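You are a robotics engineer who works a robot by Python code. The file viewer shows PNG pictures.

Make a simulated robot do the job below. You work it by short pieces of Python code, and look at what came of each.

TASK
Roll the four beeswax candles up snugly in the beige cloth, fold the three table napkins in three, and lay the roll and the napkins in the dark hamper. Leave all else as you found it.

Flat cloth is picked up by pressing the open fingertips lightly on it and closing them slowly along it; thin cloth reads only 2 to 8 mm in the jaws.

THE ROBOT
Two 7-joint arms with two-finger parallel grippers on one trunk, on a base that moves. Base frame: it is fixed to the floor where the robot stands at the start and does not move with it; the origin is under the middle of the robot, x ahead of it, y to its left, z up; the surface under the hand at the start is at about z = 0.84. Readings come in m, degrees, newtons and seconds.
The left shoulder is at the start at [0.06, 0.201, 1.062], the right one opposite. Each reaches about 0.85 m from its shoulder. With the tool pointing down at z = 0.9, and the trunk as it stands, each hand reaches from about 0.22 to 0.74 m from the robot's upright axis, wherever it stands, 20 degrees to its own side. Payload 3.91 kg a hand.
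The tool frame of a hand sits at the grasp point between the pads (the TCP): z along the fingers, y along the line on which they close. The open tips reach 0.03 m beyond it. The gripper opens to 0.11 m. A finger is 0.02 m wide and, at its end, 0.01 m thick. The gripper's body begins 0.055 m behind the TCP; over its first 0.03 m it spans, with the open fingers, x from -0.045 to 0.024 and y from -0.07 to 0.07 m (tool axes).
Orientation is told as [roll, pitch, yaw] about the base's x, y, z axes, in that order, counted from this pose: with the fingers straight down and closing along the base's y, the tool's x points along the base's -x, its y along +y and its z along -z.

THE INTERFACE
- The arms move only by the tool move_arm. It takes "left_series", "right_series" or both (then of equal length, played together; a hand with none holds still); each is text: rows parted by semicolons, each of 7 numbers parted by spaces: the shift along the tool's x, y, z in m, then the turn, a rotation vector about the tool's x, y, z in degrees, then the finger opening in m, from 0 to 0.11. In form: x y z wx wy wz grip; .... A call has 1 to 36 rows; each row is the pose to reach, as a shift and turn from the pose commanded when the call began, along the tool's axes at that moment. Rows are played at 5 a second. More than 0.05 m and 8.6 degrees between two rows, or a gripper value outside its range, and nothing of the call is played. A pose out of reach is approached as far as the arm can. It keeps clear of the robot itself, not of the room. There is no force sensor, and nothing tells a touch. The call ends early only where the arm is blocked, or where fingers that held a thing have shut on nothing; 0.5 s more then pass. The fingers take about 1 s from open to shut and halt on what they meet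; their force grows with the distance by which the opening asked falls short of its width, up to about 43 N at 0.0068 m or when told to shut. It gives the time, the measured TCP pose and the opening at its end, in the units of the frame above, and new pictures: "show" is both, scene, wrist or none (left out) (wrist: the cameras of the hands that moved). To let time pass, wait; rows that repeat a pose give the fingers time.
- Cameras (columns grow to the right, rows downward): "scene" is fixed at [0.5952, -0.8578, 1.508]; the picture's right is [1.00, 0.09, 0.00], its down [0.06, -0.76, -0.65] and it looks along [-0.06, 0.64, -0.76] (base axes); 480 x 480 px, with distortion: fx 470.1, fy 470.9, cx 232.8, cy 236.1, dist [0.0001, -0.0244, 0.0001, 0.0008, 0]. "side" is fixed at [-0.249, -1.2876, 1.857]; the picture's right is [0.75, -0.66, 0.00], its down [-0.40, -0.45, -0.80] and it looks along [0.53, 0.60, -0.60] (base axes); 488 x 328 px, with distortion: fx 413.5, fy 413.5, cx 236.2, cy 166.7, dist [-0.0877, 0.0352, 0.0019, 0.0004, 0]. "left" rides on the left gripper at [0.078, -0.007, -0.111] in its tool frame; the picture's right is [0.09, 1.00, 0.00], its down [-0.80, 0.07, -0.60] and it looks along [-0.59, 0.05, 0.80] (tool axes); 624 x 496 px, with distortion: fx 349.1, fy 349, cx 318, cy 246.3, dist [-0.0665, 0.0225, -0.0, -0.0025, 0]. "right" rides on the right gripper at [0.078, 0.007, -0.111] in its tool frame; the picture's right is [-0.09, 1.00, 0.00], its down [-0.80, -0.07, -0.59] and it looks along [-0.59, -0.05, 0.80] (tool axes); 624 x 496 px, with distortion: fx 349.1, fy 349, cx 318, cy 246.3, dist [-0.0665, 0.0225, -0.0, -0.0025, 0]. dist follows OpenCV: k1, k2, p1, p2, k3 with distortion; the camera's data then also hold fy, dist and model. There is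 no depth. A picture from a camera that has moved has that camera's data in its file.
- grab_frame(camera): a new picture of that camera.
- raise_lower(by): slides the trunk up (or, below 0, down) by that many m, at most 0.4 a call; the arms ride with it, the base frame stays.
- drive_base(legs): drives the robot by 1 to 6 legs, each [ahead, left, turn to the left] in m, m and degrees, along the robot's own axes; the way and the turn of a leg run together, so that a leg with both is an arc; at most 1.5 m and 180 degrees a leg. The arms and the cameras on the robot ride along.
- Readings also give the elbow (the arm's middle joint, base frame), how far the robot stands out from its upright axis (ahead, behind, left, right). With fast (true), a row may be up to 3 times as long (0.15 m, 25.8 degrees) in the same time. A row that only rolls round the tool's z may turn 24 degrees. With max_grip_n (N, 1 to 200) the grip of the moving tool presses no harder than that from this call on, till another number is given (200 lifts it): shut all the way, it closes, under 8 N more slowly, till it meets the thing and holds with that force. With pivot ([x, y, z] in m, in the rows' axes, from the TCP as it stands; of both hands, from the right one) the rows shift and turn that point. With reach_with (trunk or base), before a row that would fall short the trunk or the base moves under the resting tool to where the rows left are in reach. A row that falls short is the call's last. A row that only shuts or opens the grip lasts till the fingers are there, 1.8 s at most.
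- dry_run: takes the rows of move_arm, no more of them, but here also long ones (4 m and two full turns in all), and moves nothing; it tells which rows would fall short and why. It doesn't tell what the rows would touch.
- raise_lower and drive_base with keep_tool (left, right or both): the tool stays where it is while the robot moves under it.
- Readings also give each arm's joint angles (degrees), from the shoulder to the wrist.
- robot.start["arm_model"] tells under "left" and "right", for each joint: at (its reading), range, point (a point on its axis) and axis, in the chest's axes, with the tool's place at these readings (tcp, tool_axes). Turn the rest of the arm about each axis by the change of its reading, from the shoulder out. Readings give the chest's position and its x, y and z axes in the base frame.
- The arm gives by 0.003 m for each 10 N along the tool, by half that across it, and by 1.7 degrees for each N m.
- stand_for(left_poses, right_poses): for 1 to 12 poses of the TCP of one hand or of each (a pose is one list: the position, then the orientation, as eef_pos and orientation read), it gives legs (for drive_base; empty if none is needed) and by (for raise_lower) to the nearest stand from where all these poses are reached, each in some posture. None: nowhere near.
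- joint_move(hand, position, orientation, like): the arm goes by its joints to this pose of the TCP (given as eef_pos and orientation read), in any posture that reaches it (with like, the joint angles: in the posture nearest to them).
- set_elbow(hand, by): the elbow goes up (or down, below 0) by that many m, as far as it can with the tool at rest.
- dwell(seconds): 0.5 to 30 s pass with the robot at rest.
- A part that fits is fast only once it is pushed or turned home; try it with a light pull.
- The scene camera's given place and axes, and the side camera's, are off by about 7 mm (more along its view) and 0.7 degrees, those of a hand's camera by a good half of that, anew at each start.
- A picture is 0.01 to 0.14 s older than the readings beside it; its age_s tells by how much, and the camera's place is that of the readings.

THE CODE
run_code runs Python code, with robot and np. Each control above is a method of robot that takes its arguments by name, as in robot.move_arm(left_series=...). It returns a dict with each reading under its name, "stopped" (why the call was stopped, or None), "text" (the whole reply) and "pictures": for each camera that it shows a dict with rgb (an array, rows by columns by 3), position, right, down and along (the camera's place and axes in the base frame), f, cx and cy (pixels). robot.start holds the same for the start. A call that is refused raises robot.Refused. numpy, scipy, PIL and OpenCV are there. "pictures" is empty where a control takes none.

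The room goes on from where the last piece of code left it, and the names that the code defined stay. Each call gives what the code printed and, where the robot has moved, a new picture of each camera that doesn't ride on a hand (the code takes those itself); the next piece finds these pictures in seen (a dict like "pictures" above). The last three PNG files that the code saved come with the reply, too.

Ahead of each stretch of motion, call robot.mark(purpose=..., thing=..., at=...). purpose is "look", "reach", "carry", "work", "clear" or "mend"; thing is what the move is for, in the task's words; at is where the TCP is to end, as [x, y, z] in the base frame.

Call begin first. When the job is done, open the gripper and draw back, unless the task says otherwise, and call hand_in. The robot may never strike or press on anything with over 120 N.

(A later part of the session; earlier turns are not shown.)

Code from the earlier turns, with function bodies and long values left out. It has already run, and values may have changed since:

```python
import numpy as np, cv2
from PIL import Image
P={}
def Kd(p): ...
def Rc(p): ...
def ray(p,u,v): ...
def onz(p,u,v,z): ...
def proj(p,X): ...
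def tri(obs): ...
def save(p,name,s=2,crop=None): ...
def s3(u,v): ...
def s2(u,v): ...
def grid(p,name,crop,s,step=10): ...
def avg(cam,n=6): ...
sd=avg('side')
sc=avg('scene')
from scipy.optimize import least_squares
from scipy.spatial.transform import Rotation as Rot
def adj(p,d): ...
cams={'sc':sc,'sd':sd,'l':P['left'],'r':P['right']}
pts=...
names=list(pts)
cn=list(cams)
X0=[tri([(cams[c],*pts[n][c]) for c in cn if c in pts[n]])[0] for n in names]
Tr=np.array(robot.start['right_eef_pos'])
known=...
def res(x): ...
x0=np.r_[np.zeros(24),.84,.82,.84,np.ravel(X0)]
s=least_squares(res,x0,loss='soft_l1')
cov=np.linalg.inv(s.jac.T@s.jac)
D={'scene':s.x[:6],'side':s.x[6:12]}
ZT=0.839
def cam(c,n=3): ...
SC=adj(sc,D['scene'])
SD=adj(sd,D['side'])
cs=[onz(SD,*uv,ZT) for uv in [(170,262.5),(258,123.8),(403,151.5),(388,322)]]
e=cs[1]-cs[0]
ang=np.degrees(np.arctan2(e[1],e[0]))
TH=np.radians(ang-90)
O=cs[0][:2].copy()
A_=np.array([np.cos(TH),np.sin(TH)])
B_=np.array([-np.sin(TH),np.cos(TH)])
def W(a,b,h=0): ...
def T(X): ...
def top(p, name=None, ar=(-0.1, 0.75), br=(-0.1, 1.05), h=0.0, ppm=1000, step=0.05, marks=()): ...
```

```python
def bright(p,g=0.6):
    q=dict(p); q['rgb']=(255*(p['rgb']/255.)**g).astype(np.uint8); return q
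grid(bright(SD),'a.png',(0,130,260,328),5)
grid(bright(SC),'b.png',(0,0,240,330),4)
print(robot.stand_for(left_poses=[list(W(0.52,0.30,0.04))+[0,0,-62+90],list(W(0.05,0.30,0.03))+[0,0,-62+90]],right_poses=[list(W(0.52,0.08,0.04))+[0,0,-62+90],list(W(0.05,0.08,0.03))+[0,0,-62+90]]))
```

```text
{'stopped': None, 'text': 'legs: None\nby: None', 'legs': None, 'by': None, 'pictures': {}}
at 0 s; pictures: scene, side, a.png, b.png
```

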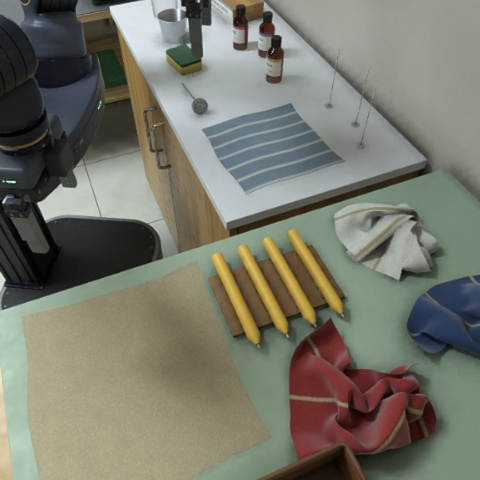

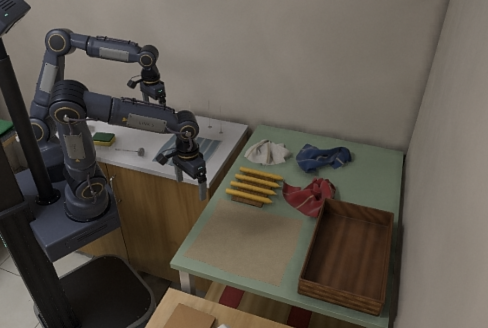

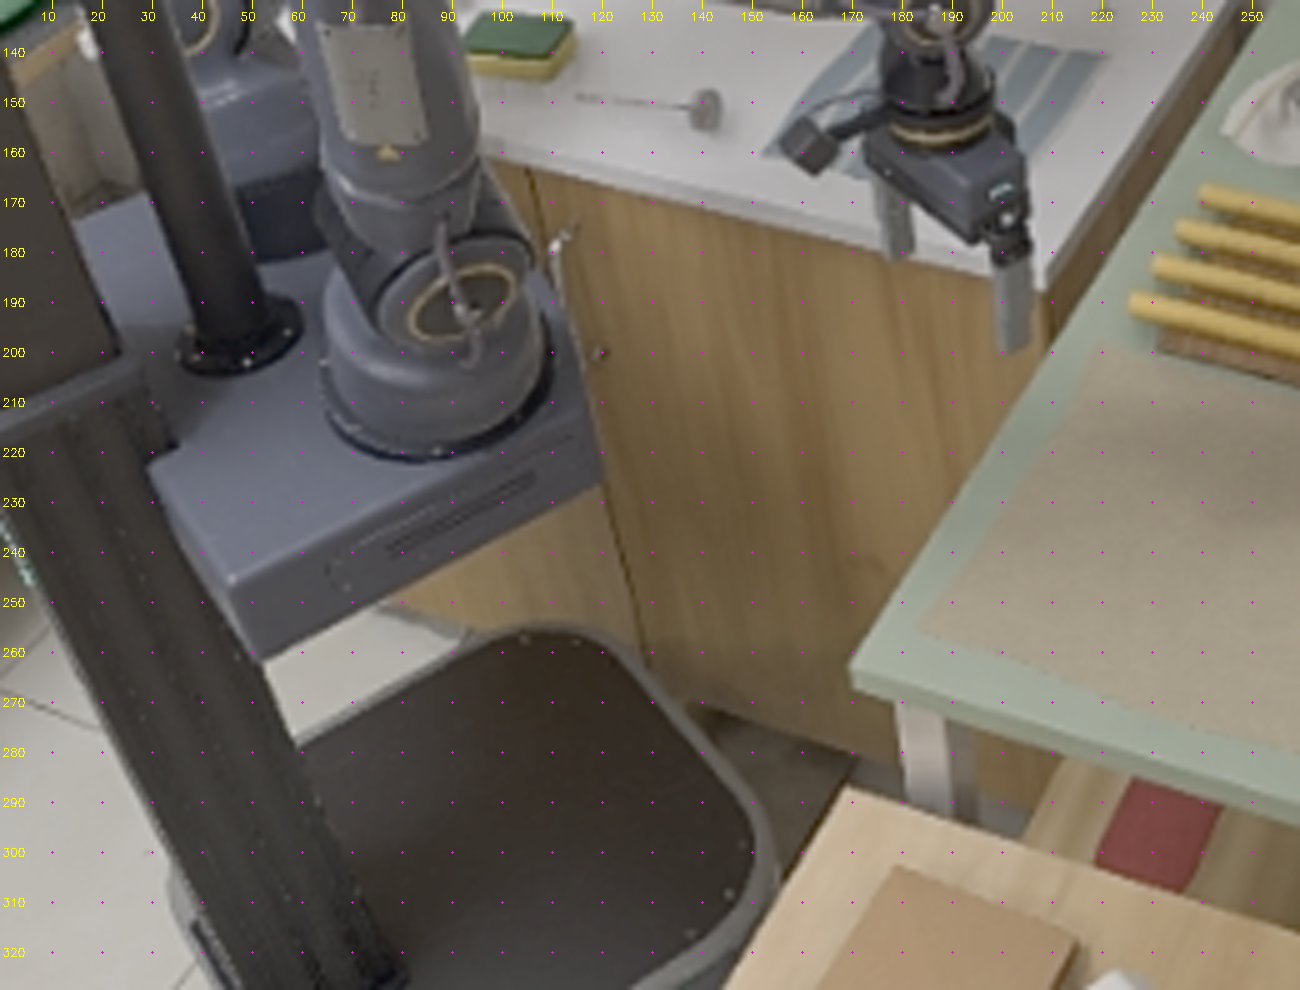

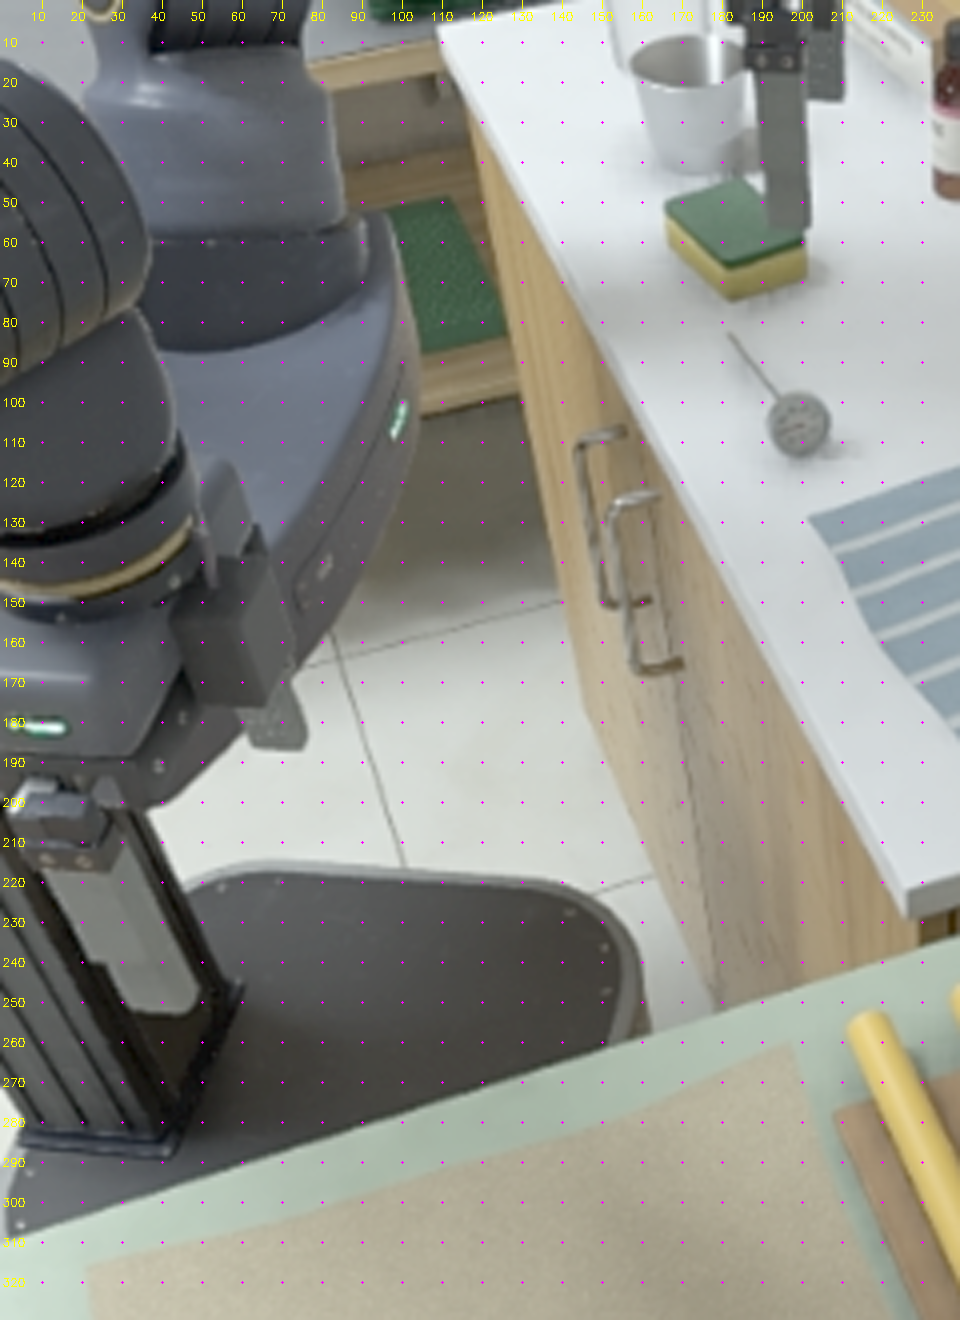

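```python
for a,b in [((142,227.5),(104.5,257)),((150.5,236),(115,258)),((150.5,236),(104.5,257))]:
    print(tri([(SC,*a),(SD,*b)]))
for z in [0.2,0.25,0.3]:
    print(z,[np.round(onz(SD,*uv,z)[:2],3).tolist() for uv in [(60,278),(95,257),(110,254),(125,259),(140,277),(154,297),(154,310),(140,323),(34,305)]])
    print(z,[np.round(onz(SC,*uv,z)[:2],3).tolist() for uv in [(47,221),(62,214),(100,216),(140,220),(155,230),(159,245),(1,300)]])
for z in [0.8,0.84,0.88]:
    print('chest',z,[np.round(onz(SD,*uv,z)[:2],3).tolist() for uv in [(46,245),(116,208),(30,222),(110,185)]],[np.round(onz(SC,*uv,z)[:2],3).tolist() for uv in [(96,54),(99,75),(90,100),(70,135)]])
print('handle',tri([(SC,152,126),(SD,110,179)]),tri([(SC,170,165),(SD,119.5,200)]))
print('white counter corner',T([0.5137,-0.2496,0.818]),T(onz(SC,109,7,0.818)))
L0=P['left']; R0=P['right']
for z in [0.0,0.1,0.2,0.3,0.4]:
    print(z,'shelf edge',np.round(T(onz(L0,*s2(232,0),z)),3),np.round(T(onz(L0,*s2(350,186),z)),3),'side',np.round(T(onz(SD,212,282,z)),3),np.round(T(onz(SD,204,298,z)),3))
print('leg',T(onz(SD,179,270,0.81)),T(onz(SD,188,272,0.81)))
```

```text
(array([0.16225637, 0.19367445, 0.25330668]), [array([-0. , -0.6]), array([0.2, 0.3])])
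(array([0.20047853, 0.15673933, 0.25184124]), [array([0., 0.]), array([-0., -0.])])
(array([0.17686174, 0.22508571, 0.19569641]), [array([-0.4, -4.9]), array([2.1, 2.7])])
0.2 [[-0.061, 0.268], [0.138, 0.278], [0.208, 0.245], [0.252, 0.163], [0.25, 0.01], [0.239, -0.136], [0.2, -0.197], [0.115, -0.213], [-0.221, 0.197]]
0.2 [[-0.214, 0.232], [-0.17, 0.272], [-0.025, 0.276], [0.129, 0.271], [0.195, 0.228], [0.223, 0.161], [-0.245, -0.116]]
0.25 [[-0.066, 0.221], [0.126, 0.231], [0.194, 0.199], [0.236, 0.119], [0.235, -0.029], [0.224, -0.171], [0.187, -0.229], [0.104, -0.245], [-0.222, 0.152]]
0.25 [[-0.184, 0.191], [-0.141, 0.229], [-0.001, 0.233], [0.147, 0.228], [0.21, 0.187], [0.237, 0.122], [-0.213, -0.144]]
0.3 [[-0.072, 0.175], [0.114, 0.184], [0.181, 0.153], [0.221, 0.075], [0.22, -0.068], [0.21, -0.205], [0.173, -0.262], [0.093, -0.277], [-0.223, 0.107]]
0.3 [[-0.153, 0.149], [-0.113, 0.186], [0.022, 0.19], [0.164, 0.185], [0.225, 0.146], [0.251, 0.083], [-0.181, -0.172]]
chest 0.8 [[-0.109, -0.123], [0.17, -0.115], [-0.111, 0.029], [0.219, 0.026]] [[0.068, 0.374], [0.107, 0.267], [0.117, 0.15], [0.111, 0.005]]
chest 0.84 [[-0.114, -0.167], [0.155, -0.159], [-0.117, -0.02], [0.201, -0.023]] [[0.097, 0.305], [0.134, 0.204], [0.143, 0.093], [0.138, -0.043]]
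chest 0.88 [[-0.119, -0.211], [0.139, -0.203], [-0.122, -0.07], [0.184, -0.073]] [[0.126, 0.236], [0.161, 0.14], [0.17, 0.036], [0.164, -0.092]]
handle (array([0.26997607, 0.15230252, 0.7279608 ]), [array([ 0. , -0.2]), array([0.1, 0.1])]) (array([0.29915775, 0.17359032, 0.5730715 ]), [array([ 0. , -0.2]), array([0.1, 0.1])])
white counter corner [-0.05416065  0.4297553  -0.021     ] [-1.05443698  0.43057427 -0.021     ]
0.0 shelf edge [ 0.215  0.182 -0.839] [ 0.214  0.466 -0.839] side [-0.127  0.559 -0.839] [-0.126  0.448 -0.839]
0.1 shelf edge [ 0.171  0.201 -0.739] [ 0.169  0.461 -0.739] side [-0.094  0.489 -0.739] [-0.093  0.384 -0.739]
0.2 shelf edge [ 0.126  0.22  -0.639] [ 0.125  0.456 -0.639] side [-0.06   0.42  -0.639] [-0.059  0.321 -0.639]
0.3 shelf edge [ 0.082  0.238 -0.539] [ 0.081  0.452 -0.539] side [-0.027  0.351 -0.539] [-0.026  0.258 -0.539]
0.4 shelf edge [ 0.037  0.257 -0.439] [ 0.036  0.447 -0.439] side [ 0.007  0.281 -0.439] [ 0.007  0.194 -0.439]
leg [ 0.0271684  0.0034614 -0.029    ] [ 0.05760519  0.00635427 -0.029     ]
at 0 s; pictures: none, as the robot has not moved
```

```python
AM=robot.start['arm_model']
def fk(h,q):
    m=AM[h]; R=np.eye(3); t=np.zeros(3); pts=[]
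    for i in range(7):
        p=np.array(m['point'][i]); ax=np.array(m['axis'][i]); ax=ax/np.linalg.norm(ax)
        pts.append(R@p+t)
        Ri=Rot.from_rotvec(ax*np.radians(q[i]-m['at'][i])).as_matrix()
        t=t+R@(p-Ri@p); R=R@Ri
    return R@np.array(m['tcp'])+t, R@np.array(m['tool_axes']).T, pts
R0_=np.diag([-1.,1,-1])
RT=Rot.from_euler('z',TH).as_matrix()   # table axes -> base
def ori(yaw=0,lean=0,side=0):
    # in table axes. yaw about the fingers; lean>0: fingers point away from the robot (+a); side>0: fingers point to +b
    return Rot.from_euler('x',side,degrees=True).as_matrix()@Rot.from_euler('y',-lean,degrees=True).as_matrix()@Rot.from_euler('z',yaw,degrees=True).as_matrix()@R0_
def ik(h,pos,R,q0=None):
    m=AM[h]; lo,hi=np.array(m['range']).T; q0=np.array(m['at'] if q0 is None else q0,float)
    def f(q):
        p,Rq,_=fk(h,q); return np.r_[(p-pos)*1000,Rot.from_matrix(Rq@R.T).as_rotvec()*300,(q-q0)*0.004]
    s=least_squares(f,np.clip(q0,lo+3,hi-3),bounds=(lo+2,hi-2)); return s.x,np.linalg.norm(s.fun[:3]),np.linalg.norm(s.fun[3:6])/300*57.3
def chk(h,a,b,z,R,st=(-0.26,0.15),ch=1.0615):
    q,e,r=ik(h,np.array([a-st[0],b-st[1],ZT+z-ch]),R); print(h,(a,b,z),np.round(q),round(e,1),round(r,1))
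for lean in (0,30,-30):
    print('lean',lean)
    chk('left',0.04,0.255,0.03,ori(-90,lean)); chk('right',0.04,0.11,0.03,ori(90,lean))
    chk('left',0.34,0.255,0.03,ori(-90,lean)); chk('right',0.34,0.11,0.03,ori(90,lean))
for lean in (0,15,30):
    print('lean',lean)
    for a in (0.46,0.52,0.59):
        chk('left',a,0.27,0.045,ori(-90,lean)); chk('right',a,0.14,0.045,ori(90,lean))
chk('left',0.1,0.33,0.36,ori(-90,0));chk('left',0.35,0.33,0.36,ori(-90,0))
chk('left',0.42,0.8,0.03,ori(0,0));chk('left',0.25,0.78,0.03,ori(0,0))
print(proj(SD,[W(-0.22,-0.35,0.2),W(0.05,-0.3,0.2),W(-0.1,-0.33,0.2)]))
top(SC,'a.png',ar=(0,0.4),br=(0.3,0.6),h=0.02,ppm=3000,step=0.02);
top(SC,'b.png',ar=(-0.02,0.4),br=(-0.02,0.4),h=0.0,ppm=2400,step=0.02);
```

```text
lean 0
left (0.04, 0.255, 0.03) [-10.  34.  13. 133. -53.  33. -18.] 0.0 0.0
right (0.04, 0.11, 0.03) [-33.  40.  -0. 127. -36.  29. -24.] 0.0 0.0
left (0.34, 0.255, 0.03) [ -3.  62.  15.  64. -37.  63. -60.] 0.0 0.0
right (0.34, 0.11, 0.03) [-16.  66.  -0.  59. -22.  62. -62.] 0.0 0.0
lean 30
left (0.04, 0.255, 0.03) [ -11.   43.   22.  150. -122.   53.   55.] 0.0 0.0
right (0.04, 0.11, 0.03) [ -24.   48.   24.  142. -109.   55.   56.] 0.0 0.0
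left (0.34, 0.255, 0.03) [-13.  52.  -3.  93. -71.  22. -19.] 0.0 0.0
right (0.34, 0.11, 0.03) [-30.  58. -17.  88. -47.  19. -29.] 0.0 0.0
lean -30
left (0.04, 0.255, 0.03) [  5.  48.  24. 113. -29.  62. -45.] 0.0 0.0
right (0.04, 0.11, 0.03) [-16.  50.   9. 109. -13.  58. -50.] 0.0 0.0
left (0.34, 0.255, 0.03) [ -9.  90. -15.  10.  -0. 113. -80.] 2.5 0.4
right (0.34, 0.11, 0.03) [-13.  93. -12.   7.   0. 113. -74.] 10.3 1.4
lean 0
left (0.46, 0.27, 0.045) [ -7.  88.  -1.   4. -19.  89. -82.] 11.8 1.5
right (0.46, 0.14, 0.045) [-17.  92. -58.   4.  38.  87. -75.] 26.7 3.5
left (0.52, 0.27, 0.045) [ -7.  88.   1.   4. -21.  83. -83.] 52.5 6.8
right (0.52, 0.14, 0.045) [-16.  93. -82.   4.  63.  82. -77.] 66.3 8.6
left (0.59, 0.27, 0.045) [ -6.  89.   0.   4. -20.  77. -83.] 100.6 12.9
right (0.59, 0.14, 0.045) [-15.  93. -93.   4.  74.  77. -79.] 113.5 14.4
lean 15
left (0.46, 0.27, 0.045) [ -5.  73.  10.  38. -36.  60. -70.] 0.0 0.0
right (0.46, 0.14, 0.045) [-18.  84.  -8.  22. -17.  66. -69.] 0.0 0.0
left (0.52, 0.27, 0.045) [ -7.  89.  -0.   4. -22.  73. -82.] 16.7 2.1
right (0.52, 0.14, 0.045) [-17.  93. -65.   4.  42.  71. -75.] 31.8 4.0
left (0.59, 0.27, 0.045) [ -7.  90. -12.   4. -10.  66. -83.] 66.2 8.0
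right (0.59, 0.14, 0.045) [-16.  94. -87.   4.  65.  66. -77.] 80.4 9.6
lean 30
left (0.46, 0.27, 0.045) [ -4.  65.   8.  59. -51.  37. -53.] 0.0 0.0
right (0.46, 0.14, 0.045) [-21.  73.  -7.  49. -32.  39. -53.] 0.0 0.0
left (0.52, 0.27, 0.045) [ -5.  77.   8.  32. -39.  46. -69.] 0.0 0.0
right (0.52, 0.14, 0.045) [-17.  91. -14.  10. -16.  56. -69.] 0.0 0.0
left (0.59, 0.27, 0.045) [ -6.  91.  -0.   4. -24.  54. -81.] 33.2 3.6
right (0.59, 0.14, 0.045) [-16.  96. -78.   4.  51.  54. -74.] 49.1 5.3
left (0.1, 0.33, 0.36) [-25.   4.  -1.  91. -18.  94. -65.] 0.0 0.0
left (0.35, 0.33, 0.36) [-18.  54. -25.  16.  -0. 113. -88.] 3.8 0.6
left (0.42, 0.8, 0.03) [ 33.  76. -14.   4.  -3.  78. -36.] 79.7 10.3
left (0.25, 0.78, 0.03) [ 42.  59.   2.  34. -17.  74. -38.] 0.0 0.0
[[ 15.6433199  287.78215547]
 [120.60344585 306.2430072 ]
 [ 60.15611987 296.58020329]]
at 0 s; pictures: a.png, b.png
```

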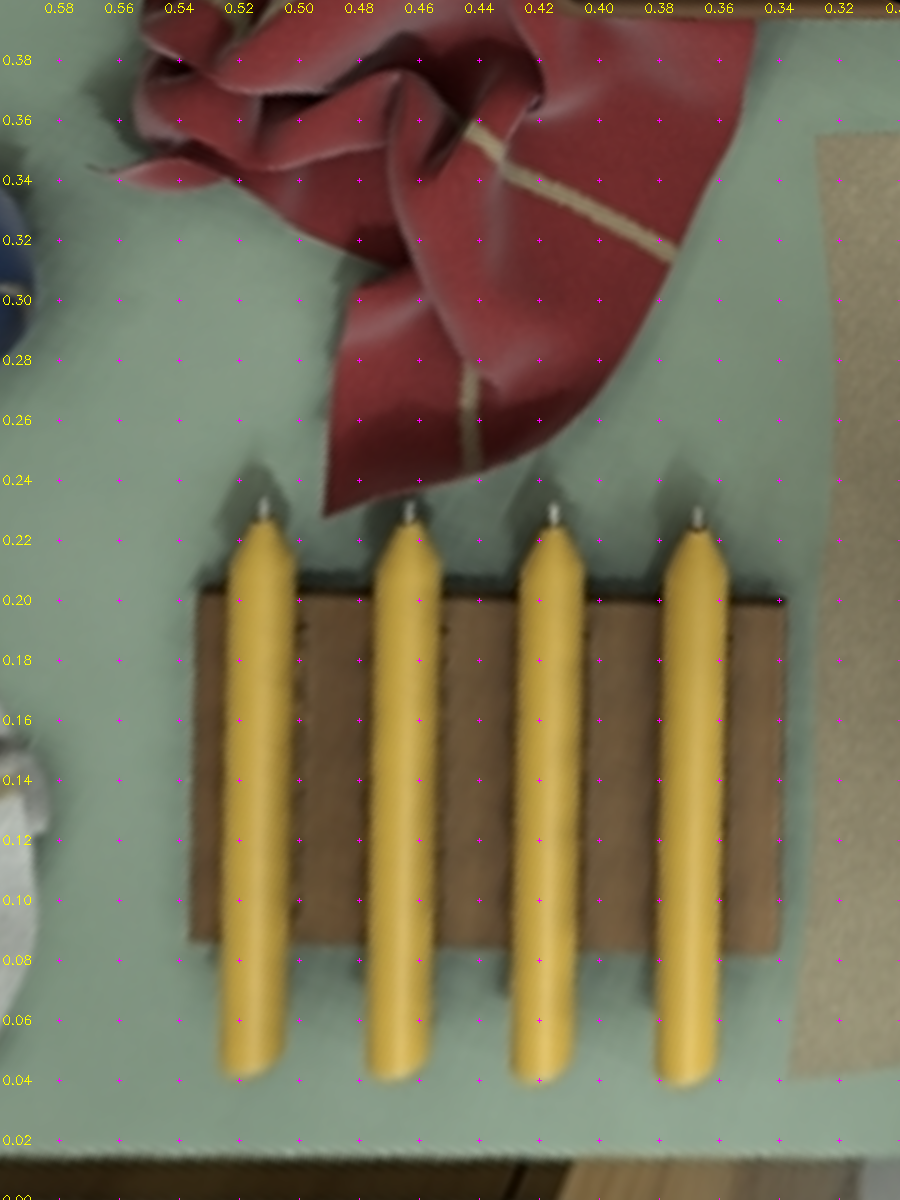

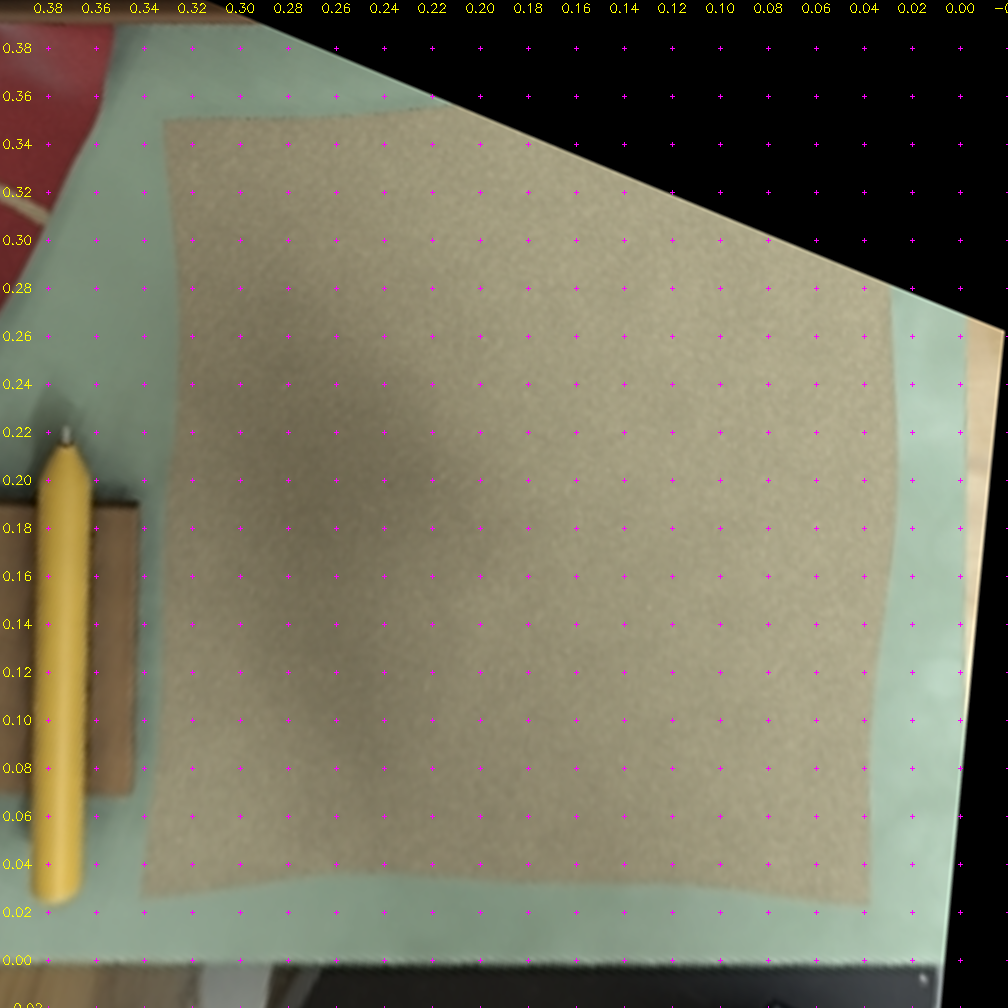

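```python
from scipy.interpolate import PchipInterpolator, CubicHermiteSpline
LAST={}
def Rmeas(r,h): return Rot.from_euler('xyz',r[h+'_orientation'],degrees=True).as_matrix()@R0_
def params(R):   # base-frame tool matrix -> yaw, lean, side (table axes)
    M=RT.T@R@R0_.T; s,l,y=Rot.from_matrix(M).as_euler('XYZ',degrees=True); return np.array([y,-l,s])
def tipstate(r,h):
    R=Rmeas(r,h); return np.r_[T(np.array(r[h+'_eef_pos'])+0.03*R[:,2]),params(R),r[h+'_grip_width']]
def pose(s):     # s = a,b,h of the finger tips' middle, yaw, lean, side, opening
    R=RT@ori(*s[3:6]); return W(*s[:3])-0.03*R[:,2],R
CMD={}
def sync(r,hands=('left','right')):
    for h in hands:
        g=CMD[h][6] if h in CMD else 0.11
        CMD[h]=tipstate(r,h); CMD[h][6]=g
def report(r):
    for h in ('left','right'):
        s=tipstate(r,h); print(h,'tip',np.round(s[:3],4),'ang',np.round(s[3:6],1),'g',round(s[6],4),'err mm',np.round((s[:3]-CMD[h][:3])*1000,1),'q',np.round(r[h+'_joint angles']).astype(int).tolist())
    print('t',r['time_s'],'stopped',r['stopped'])
def plan(left=None,right=None,v=0.2,minrows=None):
    ws={h:np.array([CMD[h]]+[np.array(x,float) for x in w]) for h,w in (('left',left),('right',right)) if w is not None}
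    n=len(next(iter(ws.values())))-1; vs=np.broadcast_to(v,(n,)); mr=np.broadcast_to(1 if minrows is None else minrows,(n,))
    dur=np.array(mr,float)
    for h,w in ws.items():
        for i in range(n):
            p0,R0=pose(w[i]);p1,R1=pose(w[i+1])
            dur[i]=max(dur[i],np.linalg.norm(p1-p0)/(vs[i]*0.2),np.degrees(Rot.from_matrix(R0.T@R1).magnitude())/7.0)
    t=np.r_[0,np.cumsum(dur)]; N=int(np.ceil(t[-1]-1e-6))
    while True:
        out={};ok=True
        for h,w in ws.items():
            d=PchipInterpolator(t,w).derivative()(t) if n>1 else np.tile((w[1]-w[0])/t[1],(2,1))
            d[0]*=0.6; d[-1]*=0.4
            S=CubicHermiteSpline(t,w,d)(np.linspace(0,t[-1],N+1)); S[:,6]=np.clip(S[:,6],0,0.11)
            ps=[pose(s) for s in S]
            for (p0,R0),(p1,R1) in zip(ps[:-1],ps[1:]):
                if np.linalg.norm(p1-p0)>0.049 or np.degrees(Rot.from_matrix(R0.T@R1).magnitude())>8.4: ok=False
            out[h]=S[1:]
        if ok: return out
        N+=1
def series(h,S):
    p0,R0=pose(CMD[h]); rows=[]
    for s in S:
        p,R=pose(s); rows.append(' '.join('%.5f'%x for x in np.r_[R0.T@(p-p0),np.degrees(Rot.from_matrix(R0.T@R).as_rotvec()),s[6]]))
    return '; '.join(rows)
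def play(out,show='none',**kw):
    N=len(next(iter(out.values())))
    k=int(np.ceil(N/36)); cuts=np.linspace(0,N,k+1).round().astype(int)
    for i,j in zip(cuts[:-1],cuts[1:]):
        r=robot.move_arm(**{h+'_series':series(h,S[i:j]) for h,S in out.items()},show=show,**kw)
        for h,S in out.items(): CMD[h]=np.array(S[j-1])
        LAST['r']=r
        if r['stopped']: print('STOPPED',r['text']); break
    report(r); return r
def go(left=None,right=None,v=0.2,minrows=None,show='none',**kw): return play(plan(left,right,v,minrows),show,**kw)
def dry(left=None,right=None,v=0.2):
    out=plan(left,right,v); N=len(next(iter(out.values()))); idx=np.unique(np.linspace(0,N-1,min(N,36)).round().astype(int))
    print(N,'rows:',robot.dry_run(**{h+'_series':series(h,S[idx]) for h,S in out.items()})['text'])
def mark(p,thing,s): robot.mark(purpose=p,thing=thing,at=[round(float(x),4) for x in pose(np.array(s,float))[0]])
cur=T([-0.0008,0.0023,0]); print(cur)
mark('reach','beeswax candles',[0.13,0.37,0.01,0,0,0,0.04])
r=robot.drive_base(legs=[[0,0,float(np.degrees(TH))],[float(-0.243-cur[0]),float(0.15-cur[1]),0]])
print(r['text']); sync(r); report(r); print(T(np.r_[r['robot x, y, heading'][:2],0]))
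```

```text
[-0.51997394  0.09631589 -0.839     ]
time_s: 11.2
left_eef_pos: [0.3741, -0.5927, 1.0973]
left_orientation: [0.1, 0.1, -60.1]
left_grip_width: 0.1099
left_joint angles: [-35.3, 34.9, 2.3, 78.6, -17.5, 79.5, 42.6]
left_elbow: [0.441, -0.292, 1.36]
right_eef_pos: [-0.0694, -0.6787, 1.0571]
right_orientation: [0.1, 0.2, -60.1]
right_grip_width: 0.1099
right_joint angles: [4.9, -3.6, -27.2, 105.3, -20.0, 68.3, -26.4]
right_elbow: [-0.088, -0.388, 1.379]
trunk travel left (down, up): [-0.506, 0.084]
robot x, y, heading: [0.167, -0.1953, -60.1]
stands out: [0.5, 0.29, 0.3, 0.52]
chest position: [0.1668, -0.1995, 1.0615]
chest axes: [[0.4976, -0.8674, -0.0018], [0.8674, 0.4976, 0.0006], [0.0004, -0.0018, 1.0]]
stopped in leg 2: the robot was blocked; the commanded pose is now the measured one
left tip [0.1816 0.1442 0.2283] ang [ 1.6 -0.1  0.1] g 0.1099 err mm [0. 0. 0.] q [-35, 35, 2, 79, -18, 80, 43]
right tip [ 0.0469 -0.2871  0.1881] ang [ 1.6 -0.2  0.1] g 0.1099 err mm [0. 0. 0.] q [5, -4, -27, 105, -20, 68, -26]
t 11.2 stopped stopped in leg 2: the robot was blocked; the commanded pose is now the measured one
[-0.26642299  0.15030212 -0.839     ]
at 11 s; pictures: scene, side
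```

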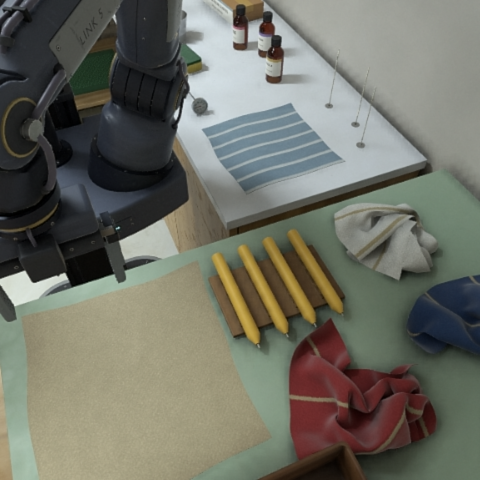

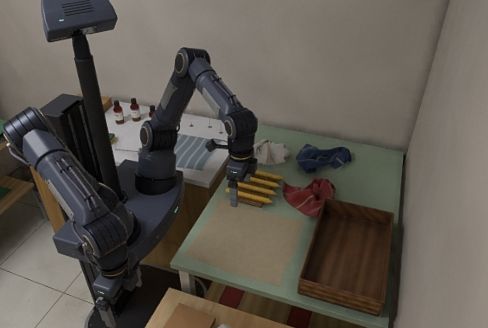

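```python
SC1=cam('scene',4); SD1=cam('side',4); L1=cam('left',3); R1=cam('right',3)
d=np.abs(SC1['rgb'].astype(int)-SC['rgb']).max(2); d2=np.abs(SD1['rgb'].astype(int)-SD['rgb']).max(2)
im=np.zeros((480,968),np.uint8); im[:,:480]=np.clip(d*4,0,255); im[:328,480:]=np.clip(d2*4,0,255); Image.fromarray(im).save('a.png')
save(L1,'b.png',2); save(R1,'c.png',1.5)
```

```text
at 11 s; pictures: a.png, b.png, c.png
```

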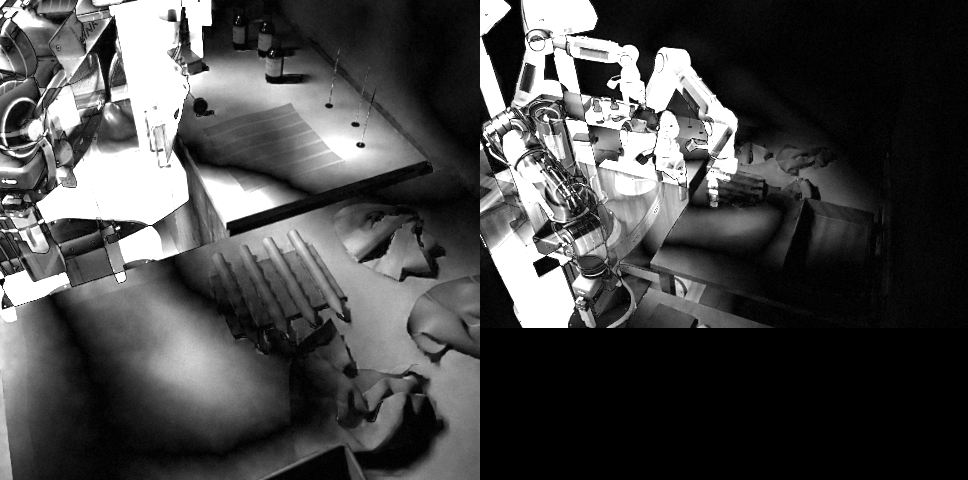

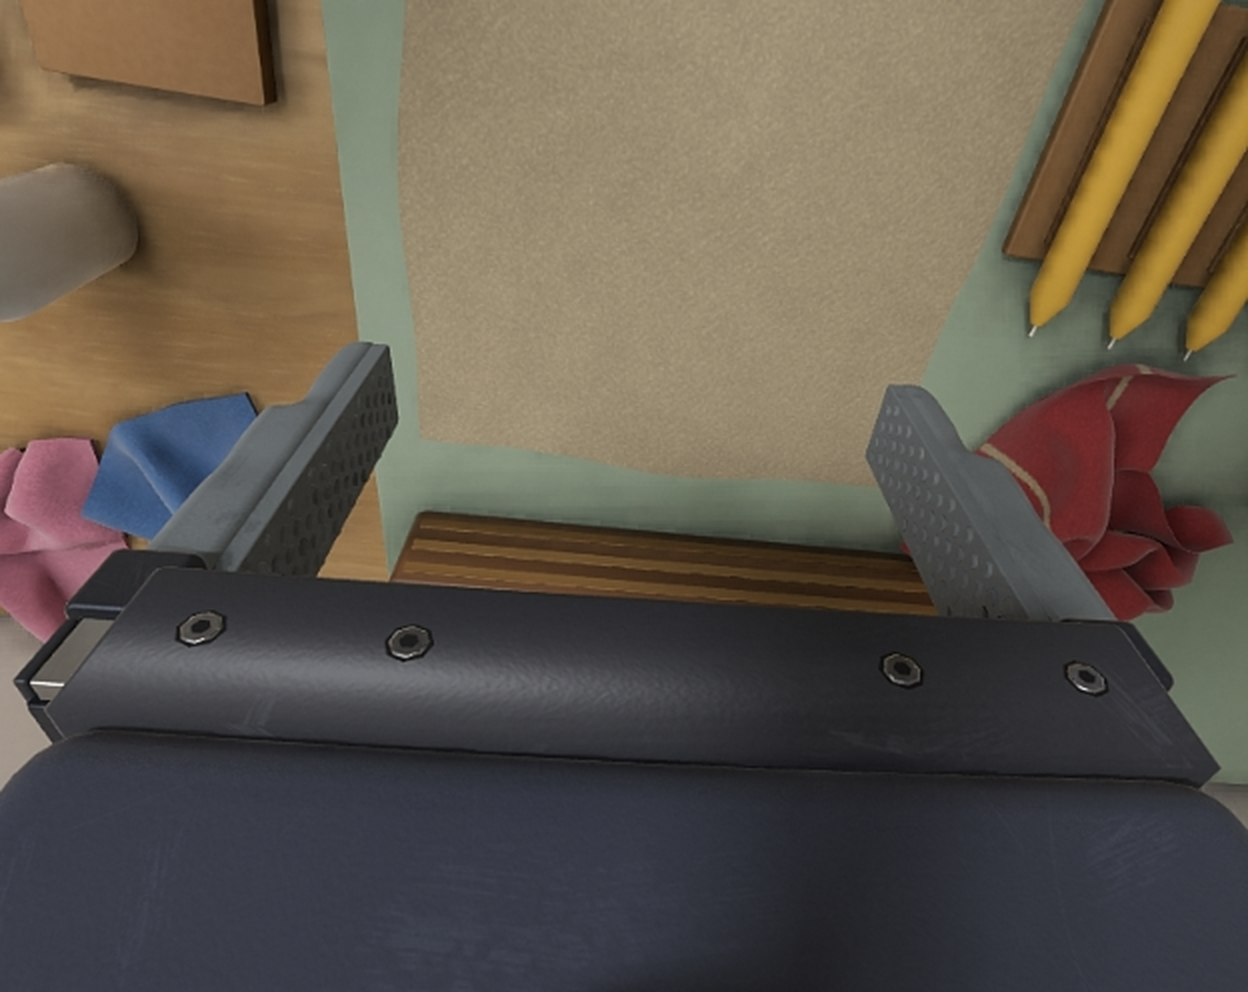

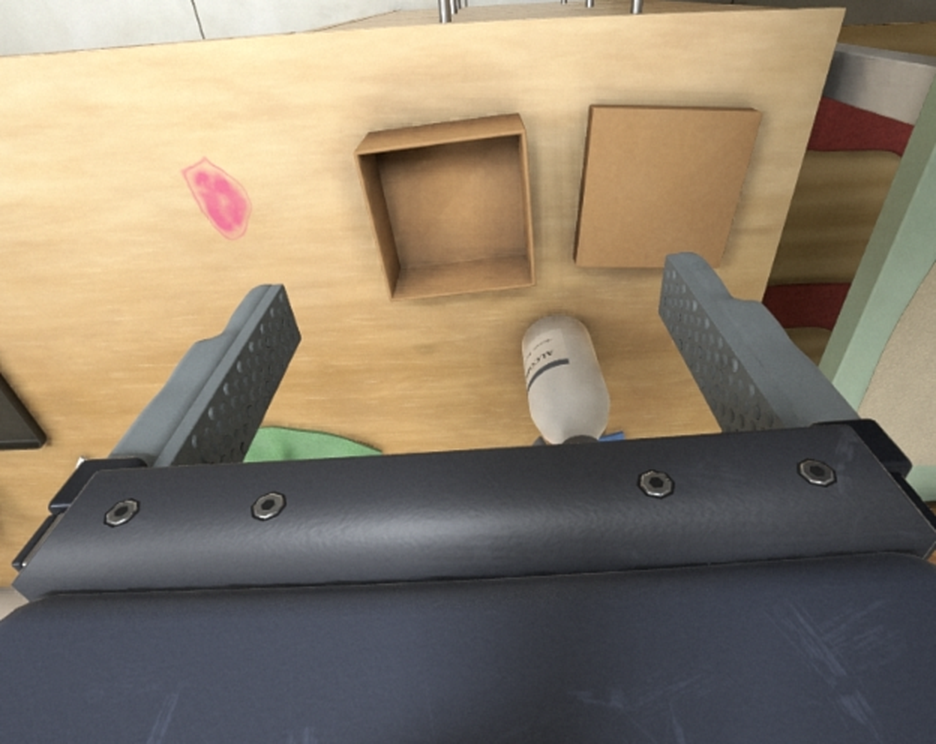

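```python
print('lid corner',[ (np.round(T(x[0]),3),x[1]) for x in [tri([(R1,720/1.5,268/1.5),(L1,*s2(274,100))])]])
print('bottle base',[ (np.round(T(x[0]),3),x[1]) for x in [tri([(R1,557/1.5,345/1.5),(L1,*s2(85,215))])]])
for h in (0.05,0.1,0.15,0.2): print(h,T(onz(SD1,224,326,ZT+h)))
for a,b in [((1033,333),(776,1043)),((1111,346),(864,1009)),((1187,358),(946,979))]:
    X,e=tri([(L1,*s2(*a)),(SC,*s3(*b))]); print(np.round(T(X),4),e)
top(L1,'a.png',ar=(0,0.4),br=(0.3,0.6),h=0.02,ppm=3000,step=0.02);
top(L1,'b.png',ar=(-0.02,0.42),br=(-0.02,0.4),h=0.0,ppm=2400,step=0.02);
```

```text
lid corner [(array([ 0.181, -0.074, -0.098]), [array([ 0.4, -1. ]), array([-0.3,  1.2])])]
bottle base [(array([ 0.264, -0.218, -0.108]), [array([ 0., -0.]), array([0., 0.])])]
0.05 [ 0.25506962 -0.176698    0.05      ]
0.1 [ 0.26749846 -0.20522586  0.1       ]
0.15 [ 0.2799273  -0.23375373  0.15      ]
0.2 [ 0.29235614 -0.2622816   0.2       ]
[0.2284 0.3685 0.0182] [array([-1.8,  0.2]), array([ 0.7, -1. ])]
[0.2294 0.417  0.019 ] [array([-1.1,  0.1]), array([ 0.4, -0.6])]
[0.2303 0.4643 0.0198] [array([-1.7,  0.2]), array([ 0.5, -1. ])]
at 11 s; pictures: a.png, b.png
```

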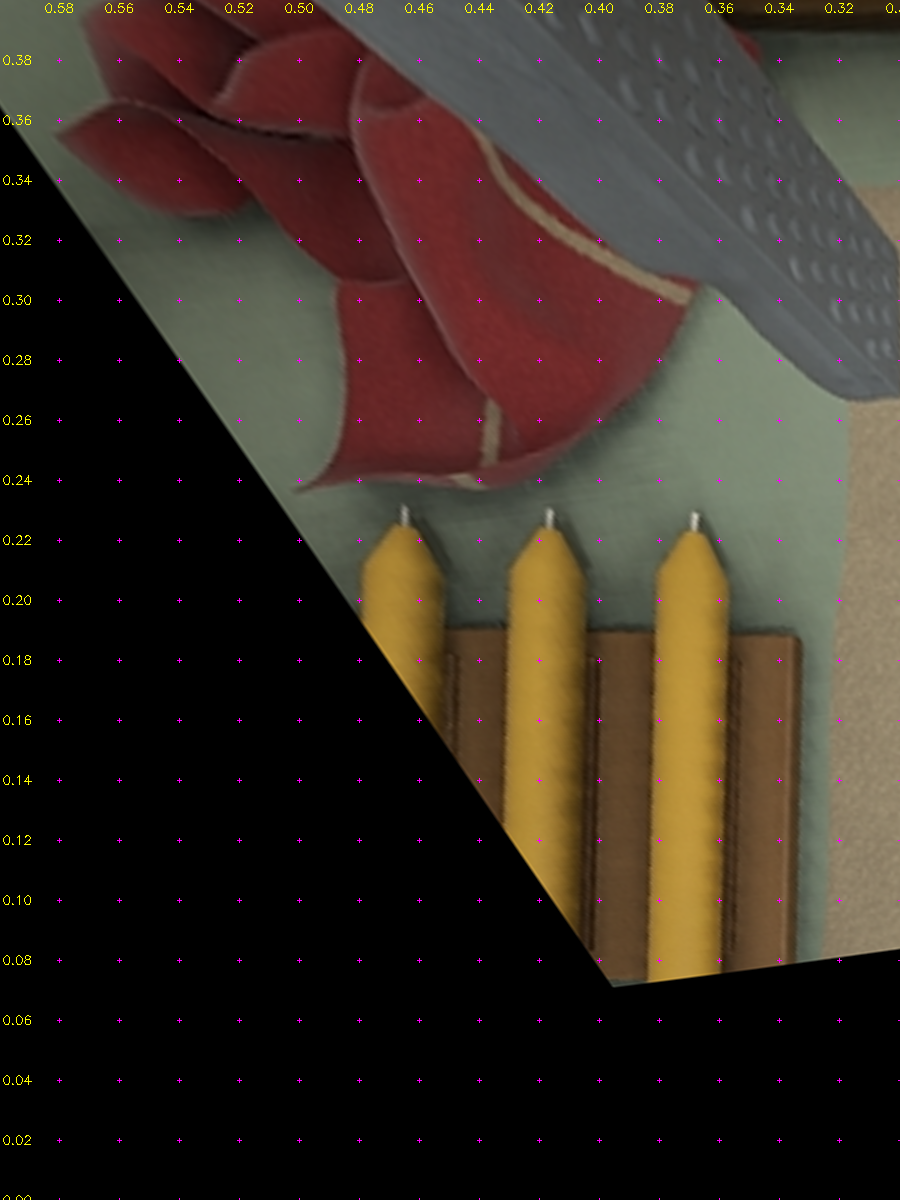

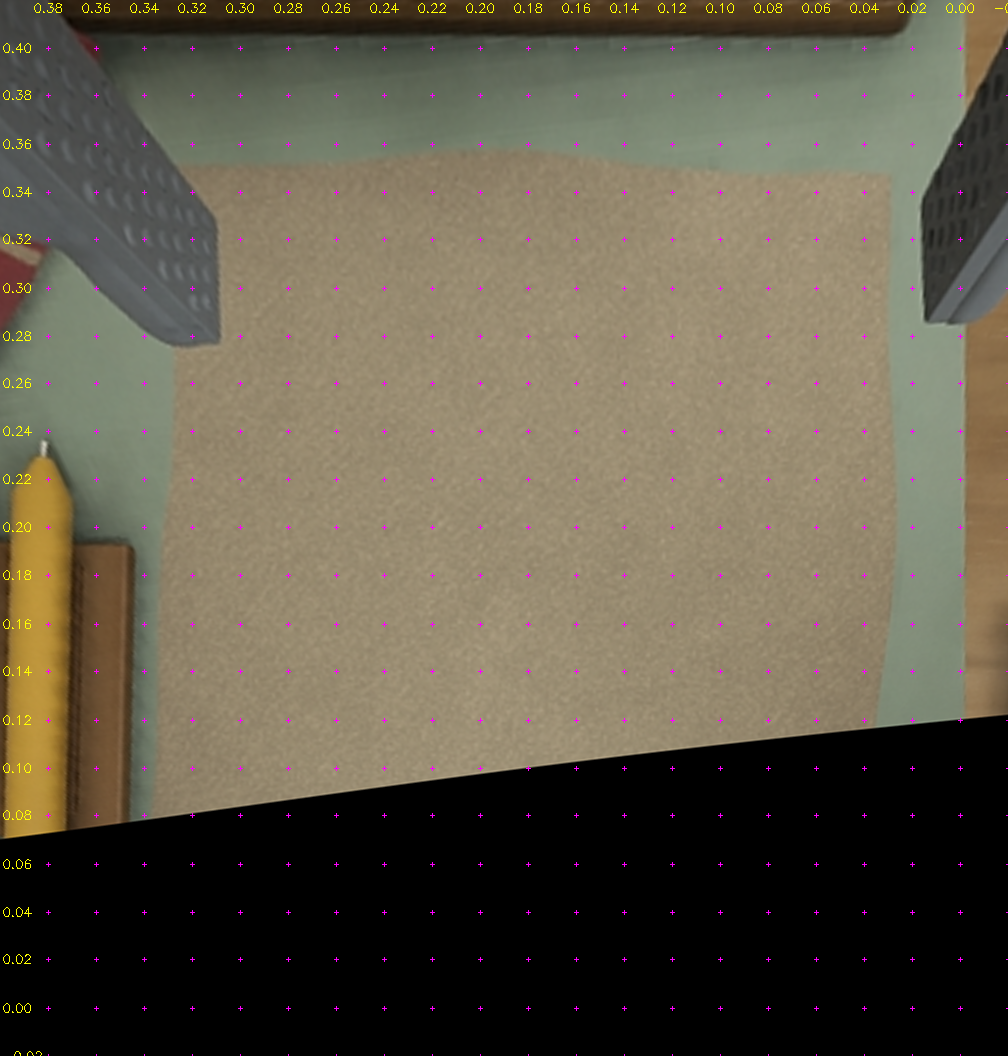

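```python
r=robot.grab_frame(camera='left'); print(r.keys())
LAST['r']=r if 'left_eef_pos' in r else None
def mount(h):
    s=1 if h=='left' else -1
    return dict(position=np.array([0.078,-0.007*s,-0.111]),f=349.1,fy=349.,cx=318.,cy=246.3,dist=np.array([-0.0665,0.0225,0,-0.0025,0]))
MT={}
for h,p in (('left',L1),('right',R1)):
    p0,R=pose(CMD[h]); m=mount(h)
    m['position']=R.T@(p['position']-p0)
    for k in ('right','down','along'): m[k]=R.T@p[k]
    MT[h]=m; print(h,{k:np.round(m[k],4) for k in ('position','right','down','along')})
    print(np.round(proj(m,[[0.01,-0.055,0.03],[-0.01,-0.055,0.03],[0.01,0.055,0.03],[-0.01,0.055,0.03]]),1))
def two(p,name):
    grid(p,'t1.png',(150,150,230,240),8); grid(p,'t2.png',(410,150,490,240),8)
    Image.fromarray(np.hstack([np.array(Image.open('t1.png')),np.array(Image.open('t2.png'))])).save(name)
two(L1,'a.png'); two(R1,'b.png')
import os; os.remove('t1.png'); os.remove('t2.png')
```

```text
dict_keys(['stopped', 'text', 'taken', 'pictures'])
left {'position': array([ 0.0784, -0.0062, -0.112 ]), 'right': array([ 8.800e-02,  9.961e-01, -9.000e-04]), 'down': array([-0.8015,  0.0702, -0.594 ]), 'along': array([-0.5916,  0.053 ,  0.8046])}
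[[193.3 171.4]
 [198.3 210.5]
 [437.7 191.2]
 [426.1 227.5]]
right {'position': array([ 0.0786,  0.0071, -0.1115]), 'right': array([-8.690e-02,  9.963e-01, -7.000e-04]), 'down': array([-0.8011, -0.0702, -0.5944]), 'along': array([-0.5922, -0.0511,  0.8041])}
[[194.7 191.9]
 [206.7 228.4]
 [439.3 172.6]
 [434.6 211.6]]
at 11 s; pictures: a.png, b.png
```

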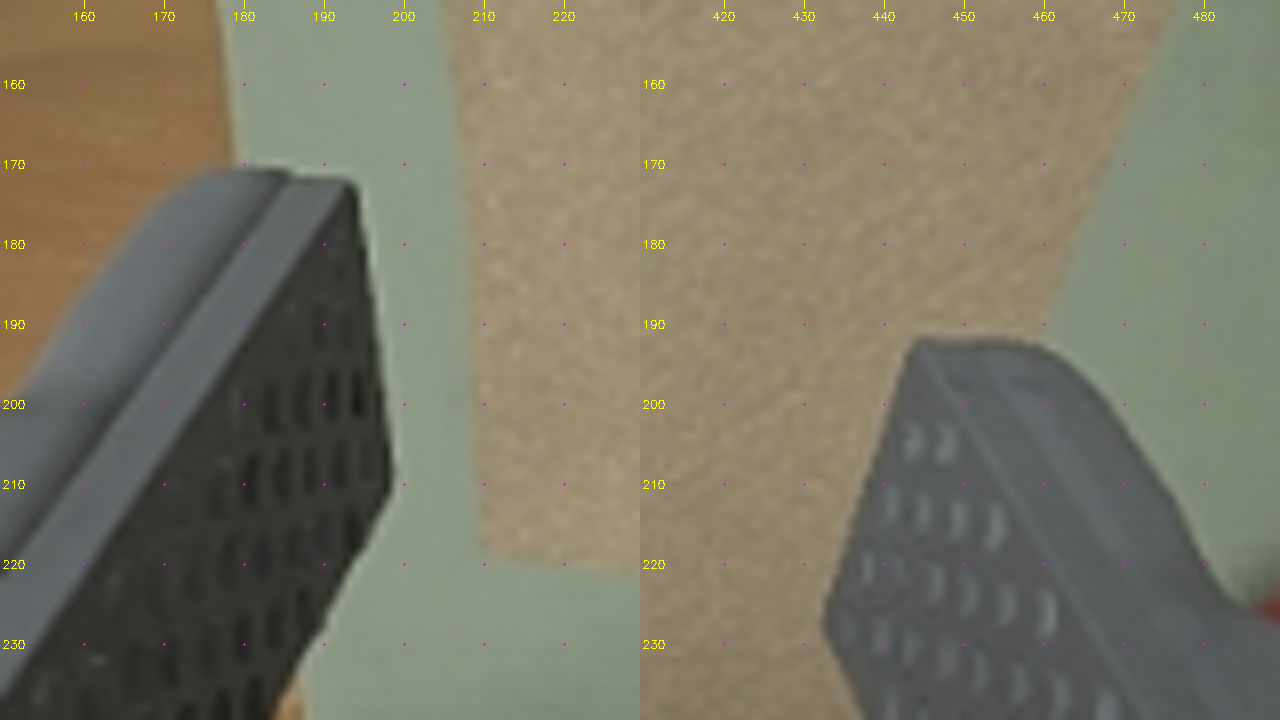

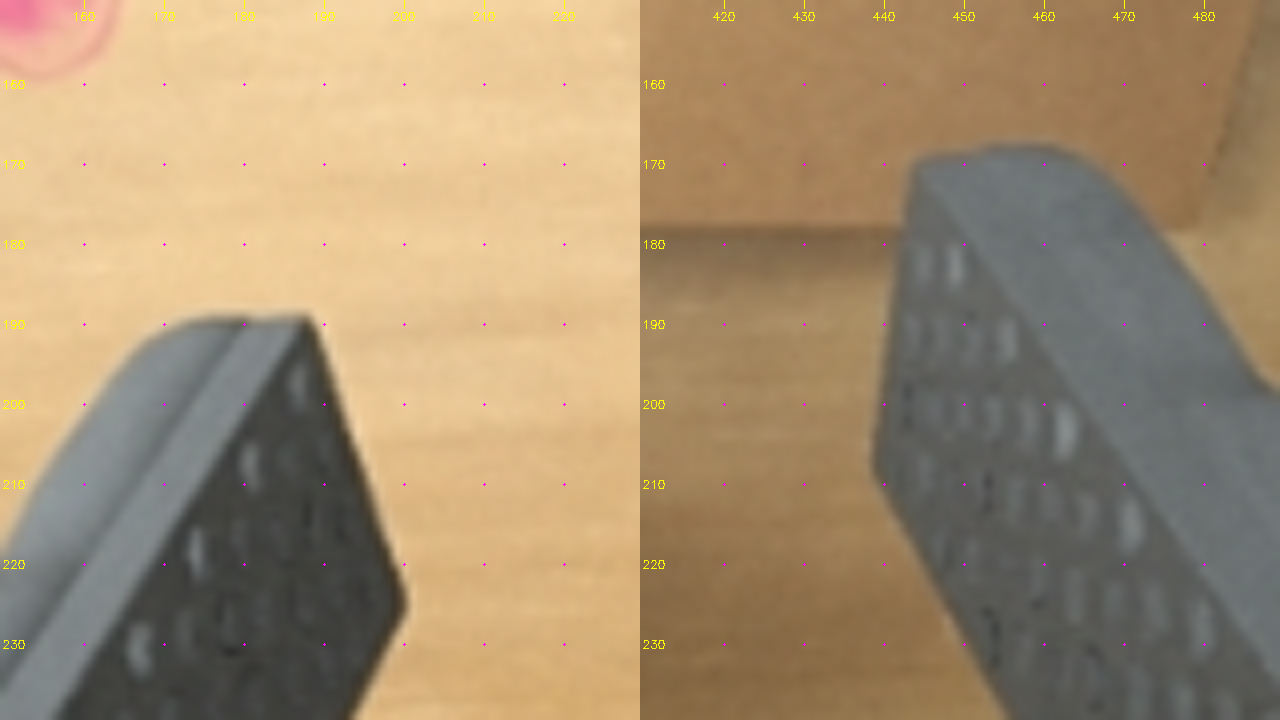

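```python
CAND=[(0.129,0.3700),(0.129,0.4178),(0.130,0.4655),(0.131,0.5138)]
t=[*CAND[0],0.0145,-1.4,0,0,0.036]
mark('reach','beeswax candles',t)
r=go(left=[[0.14,0.335,0.12,-1,0,0,0.05],[*CAND[0],0.05,-1.4,0,0,0.036]],v=0.2)
L2=cam('left',3); grid(L2,'a.png',(0,0,624,320),2,step=20)
grid(L1,'b.png',(380,0,624,260),5,step=10)
```

```text
left tip [0.1276 0.3699 0.0499] ang [-1.4 -0.1 -0.3] g 0.0359 err mm [-1.4 -0.1 -0.1] q [-9, 25, -8, 116, -25, 42, 17]
right tip [ 0.0462 -0.2871  0.1882] ang [ 1.6 -0.2  0.1] g 0.1099 err mm [-0.7 -0.1  0.1] q [5, -4, -27, 105, -20, 68, -26]
t 13.7 stopped None
at 14 s; pictures: scene, side, a.png, b.png
```

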